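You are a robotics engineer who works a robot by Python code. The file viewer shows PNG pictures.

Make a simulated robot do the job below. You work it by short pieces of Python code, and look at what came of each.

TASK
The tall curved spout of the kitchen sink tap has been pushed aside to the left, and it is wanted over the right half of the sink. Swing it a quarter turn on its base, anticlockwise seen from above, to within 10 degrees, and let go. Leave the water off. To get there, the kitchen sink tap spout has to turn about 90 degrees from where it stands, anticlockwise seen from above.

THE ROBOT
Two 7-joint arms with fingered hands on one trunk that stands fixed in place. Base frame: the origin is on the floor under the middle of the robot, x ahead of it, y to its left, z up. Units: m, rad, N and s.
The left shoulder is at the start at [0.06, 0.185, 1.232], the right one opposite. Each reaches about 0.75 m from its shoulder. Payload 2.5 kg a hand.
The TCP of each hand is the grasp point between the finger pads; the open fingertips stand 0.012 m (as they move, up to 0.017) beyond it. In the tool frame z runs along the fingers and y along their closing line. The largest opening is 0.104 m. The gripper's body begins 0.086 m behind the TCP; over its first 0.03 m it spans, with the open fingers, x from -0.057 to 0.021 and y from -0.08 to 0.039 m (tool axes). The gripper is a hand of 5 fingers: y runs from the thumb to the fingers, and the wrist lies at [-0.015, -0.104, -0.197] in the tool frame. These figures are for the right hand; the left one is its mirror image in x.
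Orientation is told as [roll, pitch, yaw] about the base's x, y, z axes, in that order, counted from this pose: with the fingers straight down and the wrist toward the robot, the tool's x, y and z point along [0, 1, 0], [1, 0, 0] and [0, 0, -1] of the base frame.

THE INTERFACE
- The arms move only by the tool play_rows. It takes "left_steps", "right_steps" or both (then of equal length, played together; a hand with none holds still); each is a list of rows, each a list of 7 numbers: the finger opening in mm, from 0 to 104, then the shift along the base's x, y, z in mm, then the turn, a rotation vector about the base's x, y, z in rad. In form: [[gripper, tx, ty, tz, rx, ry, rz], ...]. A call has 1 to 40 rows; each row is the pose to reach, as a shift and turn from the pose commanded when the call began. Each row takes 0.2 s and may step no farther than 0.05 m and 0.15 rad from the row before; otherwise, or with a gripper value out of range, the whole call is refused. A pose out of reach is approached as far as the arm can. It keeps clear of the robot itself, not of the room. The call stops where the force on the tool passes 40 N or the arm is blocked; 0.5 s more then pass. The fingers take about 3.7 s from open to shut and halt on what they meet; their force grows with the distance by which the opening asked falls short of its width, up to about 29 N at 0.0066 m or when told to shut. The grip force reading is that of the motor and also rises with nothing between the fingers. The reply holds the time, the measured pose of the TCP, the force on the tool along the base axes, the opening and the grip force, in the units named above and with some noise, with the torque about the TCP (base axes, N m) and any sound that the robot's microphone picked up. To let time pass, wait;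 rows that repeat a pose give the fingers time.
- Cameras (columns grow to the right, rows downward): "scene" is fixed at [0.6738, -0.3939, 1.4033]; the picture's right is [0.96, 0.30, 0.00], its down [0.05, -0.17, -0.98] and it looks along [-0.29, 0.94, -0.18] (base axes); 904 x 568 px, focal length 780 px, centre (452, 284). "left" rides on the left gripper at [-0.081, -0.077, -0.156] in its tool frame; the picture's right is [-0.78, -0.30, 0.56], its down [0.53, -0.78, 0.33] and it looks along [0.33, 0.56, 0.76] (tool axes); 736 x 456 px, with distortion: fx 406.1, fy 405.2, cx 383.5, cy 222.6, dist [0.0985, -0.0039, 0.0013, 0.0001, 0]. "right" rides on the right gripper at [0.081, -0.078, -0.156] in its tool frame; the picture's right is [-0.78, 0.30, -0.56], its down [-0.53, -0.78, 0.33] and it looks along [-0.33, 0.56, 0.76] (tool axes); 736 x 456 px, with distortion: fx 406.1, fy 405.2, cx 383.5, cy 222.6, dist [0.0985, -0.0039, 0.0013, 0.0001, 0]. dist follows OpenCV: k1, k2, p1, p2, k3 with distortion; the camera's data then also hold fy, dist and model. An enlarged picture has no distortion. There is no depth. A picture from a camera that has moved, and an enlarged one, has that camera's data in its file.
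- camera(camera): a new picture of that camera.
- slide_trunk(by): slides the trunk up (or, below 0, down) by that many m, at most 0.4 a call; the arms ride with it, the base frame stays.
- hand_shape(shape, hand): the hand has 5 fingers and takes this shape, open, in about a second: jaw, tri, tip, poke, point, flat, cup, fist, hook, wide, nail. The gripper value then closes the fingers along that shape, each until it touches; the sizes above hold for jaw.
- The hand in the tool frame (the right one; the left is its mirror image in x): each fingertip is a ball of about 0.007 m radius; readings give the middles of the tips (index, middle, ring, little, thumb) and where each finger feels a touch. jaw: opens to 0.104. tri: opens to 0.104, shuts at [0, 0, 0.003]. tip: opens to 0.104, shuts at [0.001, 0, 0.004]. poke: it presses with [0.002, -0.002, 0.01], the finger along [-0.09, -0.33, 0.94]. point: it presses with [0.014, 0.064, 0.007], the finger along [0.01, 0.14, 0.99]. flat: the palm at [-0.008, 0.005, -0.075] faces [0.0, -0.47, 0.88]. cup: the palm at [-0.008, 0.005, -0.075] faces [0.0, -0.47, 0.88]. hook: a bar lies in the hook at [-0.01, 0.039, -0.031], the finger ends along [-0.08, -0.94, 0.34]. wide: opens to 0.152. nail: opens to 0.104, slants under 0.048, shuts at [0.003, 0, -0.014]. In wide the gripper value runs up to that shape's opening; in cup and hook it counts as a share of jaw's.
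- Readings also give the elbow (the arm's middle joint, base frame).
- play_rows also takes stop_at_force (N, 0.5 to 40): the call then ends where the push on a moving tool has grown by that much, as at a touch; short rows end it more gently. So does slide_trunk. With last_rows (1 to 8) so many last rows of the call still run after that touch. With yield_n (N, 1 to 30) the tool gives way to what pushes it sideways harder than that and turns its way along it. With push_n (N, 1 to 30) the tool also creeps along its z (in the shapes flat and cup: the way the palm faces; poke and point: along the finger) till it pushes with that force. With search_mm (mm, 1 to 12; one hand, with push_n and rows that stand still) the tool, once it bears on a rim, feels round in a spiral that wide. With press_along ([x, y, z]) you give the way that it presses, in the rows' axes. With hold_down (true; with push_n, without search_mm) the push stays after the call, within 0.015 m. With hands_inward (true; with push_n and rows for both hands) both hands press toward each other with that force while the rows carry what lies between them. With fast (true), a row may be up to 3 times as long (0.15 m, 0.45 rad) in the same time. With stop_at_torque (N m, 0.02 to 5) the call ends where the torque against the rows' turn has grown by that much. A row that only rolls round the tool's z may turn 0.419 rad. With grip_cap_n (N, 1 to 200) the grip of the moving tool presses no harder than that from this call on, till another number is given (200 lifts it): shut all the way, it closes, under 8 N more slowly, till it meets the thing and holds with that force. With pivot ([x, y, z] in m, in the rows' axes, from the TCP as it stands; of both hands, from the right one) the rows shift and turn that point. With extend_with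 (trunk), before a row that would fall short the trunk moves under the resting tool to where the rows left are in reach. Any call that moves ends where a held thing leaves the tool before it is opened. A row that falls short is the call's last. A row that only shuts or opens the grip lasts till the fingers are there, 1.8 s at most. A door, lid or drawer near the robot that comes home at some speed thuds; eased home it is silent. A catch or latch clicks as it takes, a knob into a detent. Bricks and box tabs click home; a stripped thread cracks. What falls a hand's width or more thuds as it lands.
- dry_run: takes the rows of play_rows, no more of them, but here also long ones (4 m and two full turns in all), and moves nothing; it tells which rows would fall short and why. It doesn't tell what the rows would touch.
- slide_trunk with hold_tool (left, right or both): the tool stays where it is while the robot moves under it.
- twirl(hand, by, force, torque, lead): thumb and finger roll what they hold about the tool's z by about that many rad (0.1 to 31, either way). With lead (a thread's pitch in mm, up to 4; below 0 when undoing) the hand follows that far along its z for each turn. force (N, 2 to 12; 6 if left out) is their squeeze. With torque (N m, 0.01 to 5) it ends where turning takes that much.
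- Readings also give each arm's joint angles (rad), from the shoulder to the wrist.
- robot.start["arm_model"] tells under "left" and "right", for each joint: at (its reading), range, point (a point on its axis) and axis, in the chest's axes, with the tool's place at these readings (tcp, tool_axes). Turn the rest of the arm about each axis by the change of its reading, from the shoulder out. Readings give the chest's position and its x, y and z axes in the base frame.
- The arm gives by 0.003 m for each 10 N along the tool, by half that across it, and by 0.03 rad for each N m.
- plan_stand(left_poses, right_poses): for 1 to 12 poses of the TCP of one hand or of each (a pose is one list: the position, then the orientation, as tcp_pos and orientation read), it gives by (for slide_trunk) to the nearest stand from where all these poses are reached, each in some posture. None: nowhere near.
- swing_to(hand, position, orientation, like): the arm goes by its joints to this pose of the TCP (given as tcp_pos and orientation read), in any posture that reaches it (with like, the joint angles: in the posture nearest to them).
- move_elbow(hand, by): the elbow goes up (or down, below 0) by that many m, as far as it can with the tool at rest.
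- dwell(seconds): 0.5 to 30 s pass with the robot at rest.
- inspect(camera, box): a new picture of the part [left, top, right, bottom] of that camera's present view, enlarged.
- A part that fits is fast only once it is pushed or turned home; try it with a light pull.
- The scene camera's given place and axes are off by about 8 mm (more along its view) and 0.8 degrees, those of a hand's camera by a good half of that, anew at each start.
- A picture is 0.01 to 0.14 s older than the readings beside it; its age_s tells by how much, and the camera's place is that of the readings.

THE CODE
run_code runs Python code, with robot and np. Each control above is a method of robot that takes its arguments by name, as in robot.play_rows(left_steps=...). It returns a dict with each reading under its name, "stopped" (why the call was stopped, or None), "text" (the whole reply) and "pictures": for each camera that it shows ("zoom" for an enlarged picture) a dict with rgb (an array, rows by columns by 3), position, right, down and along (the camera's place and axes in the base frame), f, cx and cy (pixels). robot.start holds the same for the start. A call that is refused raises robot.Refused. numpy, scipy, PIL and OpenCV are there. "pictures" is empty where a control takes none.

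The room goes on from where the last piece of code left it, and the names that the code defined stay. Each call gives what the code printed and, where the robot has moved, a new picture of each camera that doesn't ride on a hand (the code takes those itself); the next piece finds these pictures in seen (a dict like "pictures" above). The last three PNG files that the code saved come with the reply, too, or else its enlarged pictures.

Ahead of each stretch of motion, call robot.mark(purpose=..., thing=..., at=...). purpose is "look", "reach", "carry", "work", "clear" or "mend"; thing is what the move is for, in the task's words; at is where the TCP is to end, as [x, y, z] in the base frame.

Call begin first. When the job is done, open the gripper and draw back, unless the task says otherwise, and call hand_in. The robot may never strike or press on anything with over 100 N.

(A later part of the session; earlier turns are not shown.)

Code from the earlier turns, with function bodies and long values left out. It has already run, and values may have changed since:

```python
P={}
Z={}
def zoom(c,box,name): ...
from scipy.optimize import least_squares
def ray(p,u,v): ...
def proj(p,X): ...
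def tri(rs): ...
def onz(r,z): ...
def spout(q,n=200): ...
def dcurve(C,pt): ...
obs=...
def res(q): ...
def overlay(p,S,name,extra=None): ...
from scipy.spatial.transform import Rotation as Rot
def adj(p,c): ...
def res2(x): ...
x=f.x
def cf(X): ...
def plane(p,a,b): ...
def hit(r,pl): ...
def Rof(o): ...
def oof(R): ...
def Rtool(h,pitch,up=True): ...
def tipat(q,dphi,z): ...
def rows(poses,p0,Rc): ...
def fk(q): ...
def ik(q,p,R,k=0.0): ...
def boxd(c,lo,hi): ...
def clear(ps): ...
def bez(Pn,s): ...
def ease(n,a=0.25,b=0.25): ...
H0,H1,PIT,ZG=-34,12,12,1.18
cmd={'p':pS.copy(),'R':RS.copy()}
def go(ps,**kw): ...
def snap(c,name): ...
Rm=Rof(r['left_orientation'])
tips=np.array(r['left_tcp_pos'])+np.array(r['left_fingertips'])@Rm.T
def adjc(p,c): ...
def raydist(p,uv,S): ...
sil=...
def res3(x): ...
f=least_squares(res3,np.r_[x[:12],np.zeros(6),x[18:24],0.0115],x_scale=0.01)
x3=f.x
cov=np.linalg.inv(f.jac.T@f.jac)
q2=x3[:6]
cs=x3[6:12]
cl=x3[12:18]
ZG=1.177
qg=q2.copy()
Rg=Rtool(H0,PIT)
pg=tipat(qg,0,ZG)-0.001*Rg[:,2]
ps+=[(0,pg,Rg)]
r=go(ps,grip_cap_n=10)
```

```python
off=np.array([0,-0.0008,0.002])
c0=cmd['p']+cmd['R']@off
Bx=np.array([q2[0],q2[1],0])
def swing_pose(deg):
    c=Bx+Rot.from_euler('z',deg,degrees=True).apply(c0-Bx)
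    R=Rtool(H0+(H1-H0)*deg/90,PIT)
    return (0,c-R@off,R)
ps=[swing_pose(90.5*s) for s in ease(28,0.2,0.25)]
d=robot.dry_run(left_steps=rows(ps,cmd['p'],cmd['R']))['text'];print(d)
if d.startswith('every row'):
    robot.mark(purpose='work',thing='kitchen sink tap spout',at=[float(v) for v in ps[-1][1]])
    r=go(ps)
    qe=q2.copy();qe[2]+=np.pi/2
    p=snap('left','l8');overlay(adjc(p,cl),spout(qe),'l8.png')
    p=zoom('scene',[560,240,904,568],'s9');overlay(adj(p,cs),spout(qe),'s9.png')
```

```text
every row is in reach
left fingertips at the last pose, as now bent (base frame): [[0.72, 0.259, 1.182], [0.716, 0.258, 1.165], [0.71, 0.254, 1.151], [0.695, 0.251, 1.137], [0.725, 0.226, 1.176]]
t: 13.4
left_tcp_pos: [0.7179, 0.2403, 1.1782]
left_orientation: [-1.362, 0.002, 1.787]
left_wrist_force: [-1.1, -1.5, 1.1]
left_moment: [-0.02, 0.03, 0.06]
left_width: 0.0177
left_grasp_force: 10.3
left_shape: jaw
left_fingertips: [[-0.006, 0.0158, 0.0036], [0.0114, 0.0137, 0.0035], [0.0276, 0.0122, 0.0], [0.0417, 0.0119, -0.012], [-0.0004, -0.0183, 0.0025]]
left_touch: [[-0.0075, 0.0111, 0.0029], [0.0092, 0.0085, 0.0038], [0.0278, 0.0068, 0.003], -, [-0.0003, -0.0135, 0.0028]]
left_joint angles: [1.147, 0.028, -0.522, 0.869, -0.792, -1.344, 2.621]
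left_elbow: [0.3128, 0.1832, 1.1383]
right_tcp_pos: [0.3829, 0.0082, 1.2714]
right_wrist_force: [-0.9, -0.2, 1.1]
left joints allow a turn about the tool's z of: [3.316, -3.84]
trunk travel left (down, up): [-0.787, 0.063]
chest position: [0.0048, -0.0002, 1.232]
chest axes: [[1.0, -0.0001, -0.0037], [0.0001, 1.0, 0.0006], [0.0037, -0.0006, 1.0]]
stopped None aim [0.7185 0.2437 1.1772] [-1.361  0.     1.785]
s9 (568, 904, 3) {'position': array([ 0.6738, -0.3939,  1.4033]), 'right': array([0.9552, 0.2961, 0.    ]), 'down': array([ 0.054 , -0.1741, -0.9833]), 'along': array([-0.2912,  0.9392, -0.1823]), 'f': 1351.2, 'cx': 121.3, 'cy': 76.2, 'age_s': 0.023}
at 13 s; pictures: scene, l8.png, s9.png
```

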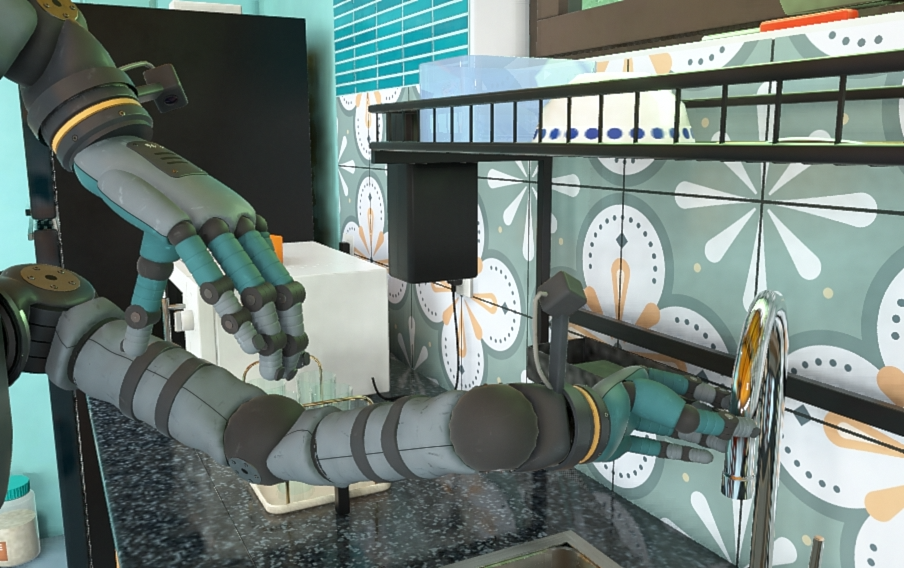

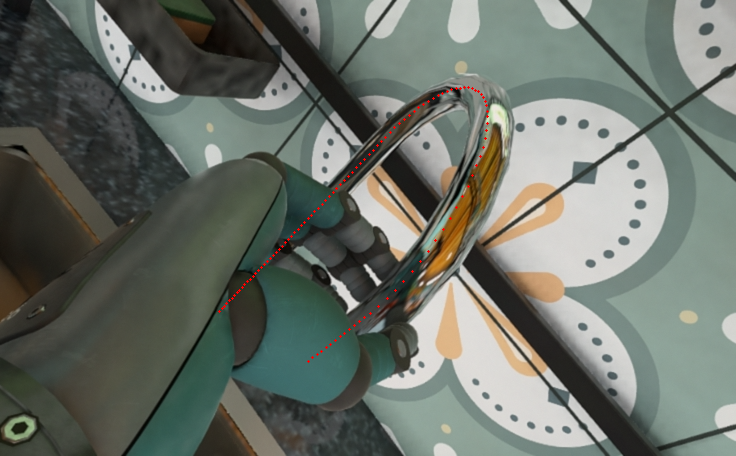

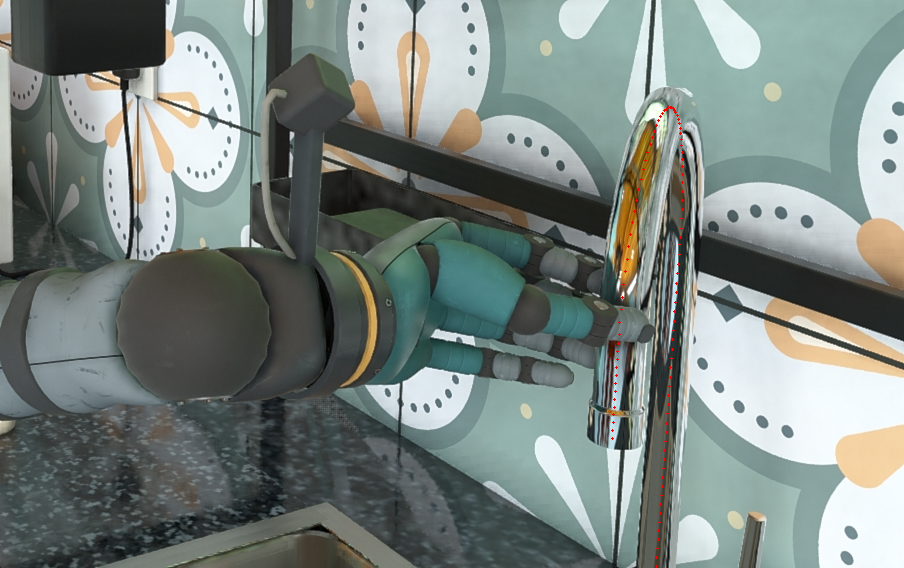

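```python
p0=cmd['p'].copy();Rc=cmd['R'].copy()
pe=np.array([0.55,0.27,1.19])
ps=[(44,p0,Rc)]
ps+=[(44+60*(i+1)/12,bez([p0,p0-0.08*Rc[:,2],pe],s),Rtool(H1-12*s*s,PIT)) for i,s in enumerate(ease(12,0.3,0.3))]
d=robot.dry_run(left_steps=rows(ps,cmd['p'],cmd['R']))['text'];print(d)
if d.startswith('every row'):
    robot.mark(purpose='clear',thing='kitchen sink tap spout',at=[float(v) for v in pe])
    r=go(ps)
    p=snap('left','l9');overlay(adjc(p,cl),spout(qe),'l9.png')
    p=zoom('scene',[680,400,904,568],'s10');overlay(adj(p,cs),spout(qe),'s10.png')
    for a in (85,90,95):
        qq=q2.copy();qq[2]+=np.radians(a);print(a,proj(adj(p,cs),spout(qq)[-1]))
    print('outlet in the counter frame',cf(spout(qe)[-1]),'drain',cf(np.array([0.679,0.255,0.675])))
```

```text
every row is in reach
left fingertips at the last pose, as now bent (base frame): [[0.555, 0.285, 1.195], [0.551, 0.283, 1.178], [0.544, 0.281, 1.162], [0.529, 0.281, 1.151], [0.552, 0.251, 1.189]]
t: 17.4
left_tcp_pos: [0.5493, 0.2672, 1.1897]
left_orientation: [-1.356, 0.006, 1.577]
left_wrist_force: [0.1, -0.3, 0.2]
left_moment: [-0.03, -0.01, 0.03]
left_width: 0.1005
left_grasp_force: 0.2
left_shape: jaw
left_fingertips: [[-0.0071, 0.0588, 0.0021], [0.0106, 0.0594, 0.004], [0.0272, 0.0598, 0.0], [0.0435, 0.0569, -0.0192], [-0.0001, -0.0594, 0.0022]]
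left_joint angles: [0.604, 0.394, -0.37, 2.124, -0.536, -1.646, 2.166]
left_elbow: [0.2202, 0.2834, 1.037]
right_tcp_pos: [0.3818, 0.0118, 1.2708]
right_wrist_force: [-0.3, 0.2, 0.5]
left joints allow a turn about the tool's z of: [2.443, -1.396]
trunk travel left (down, up): [-0.787, 0.063]
chest position: [0.0032, 0.0018, 1.232]
chest axes: [[1.0, 0.0, -0.0034], [0.0, 1.0, -0.0007], [0.0034, 0.0007, 1.0]]
stopped None aim [0.55 0.27 1.19] [-1.361  0.     1.571]
s10 (568, 904, 3) {'position': array([ 0.6738, -0.3939,  1.4033]), 'right': array([0.9552, 0.2961, 0.    ]), 'down': array([ 0.054 , -0.1741, -0.9833]), 'along': array([-0.2912,  0.9392, -0.1823]), 'f': 2638.1, 'cx': -624.2, 'cy': -392.2, 'age_s': 0.043}
85 [[265.18241513 302.70694436]]
90 [[333.89157825 318.62441343]]
95 [[405.53849159 332.62331175]]
outlet in the counter frame [0.101 0.155 1.114] drain [0.065 0.174 0.675]
at 17 s; pictures: scene, l9.png, s10.png
```

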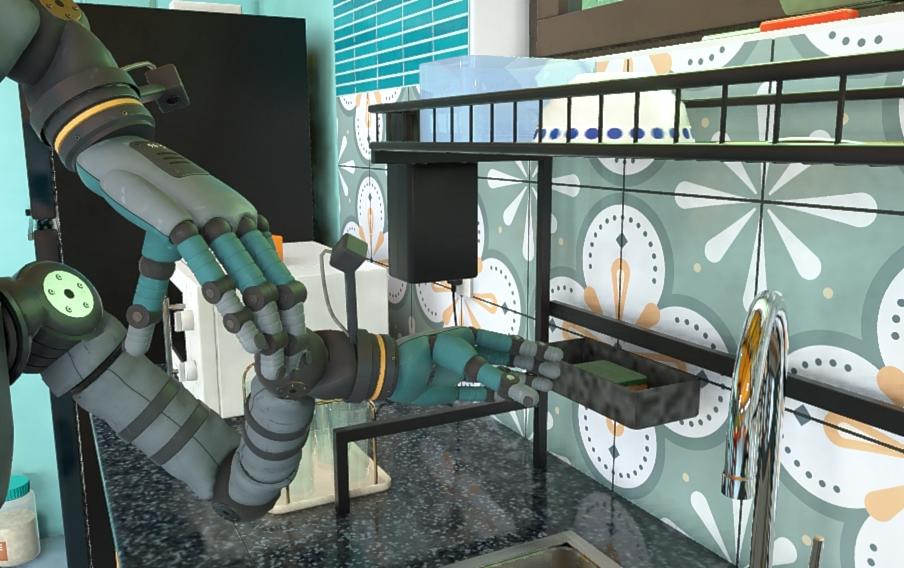

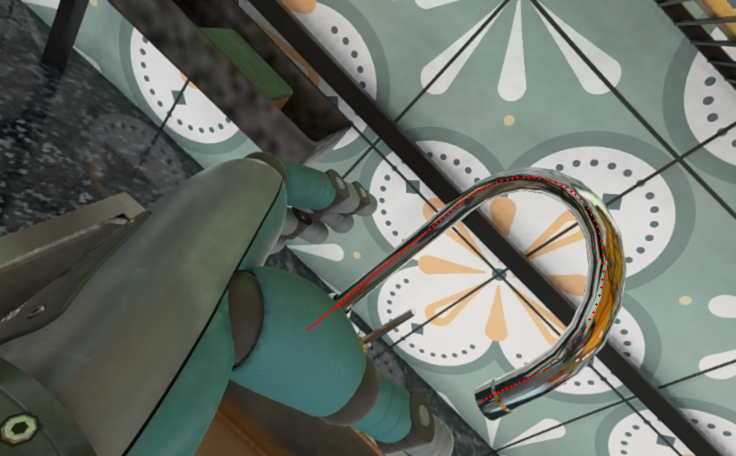

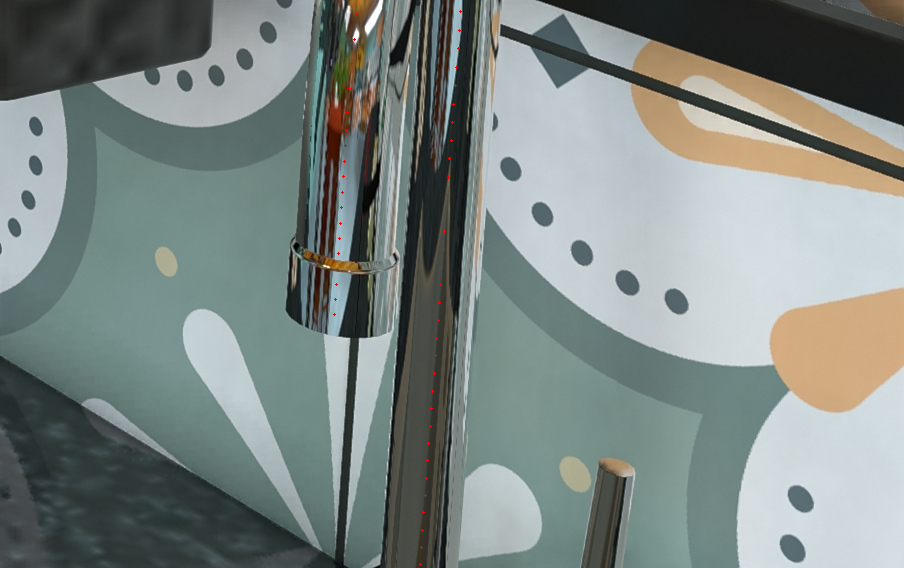

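Request:
hand_in()

```text
Handed in.
```

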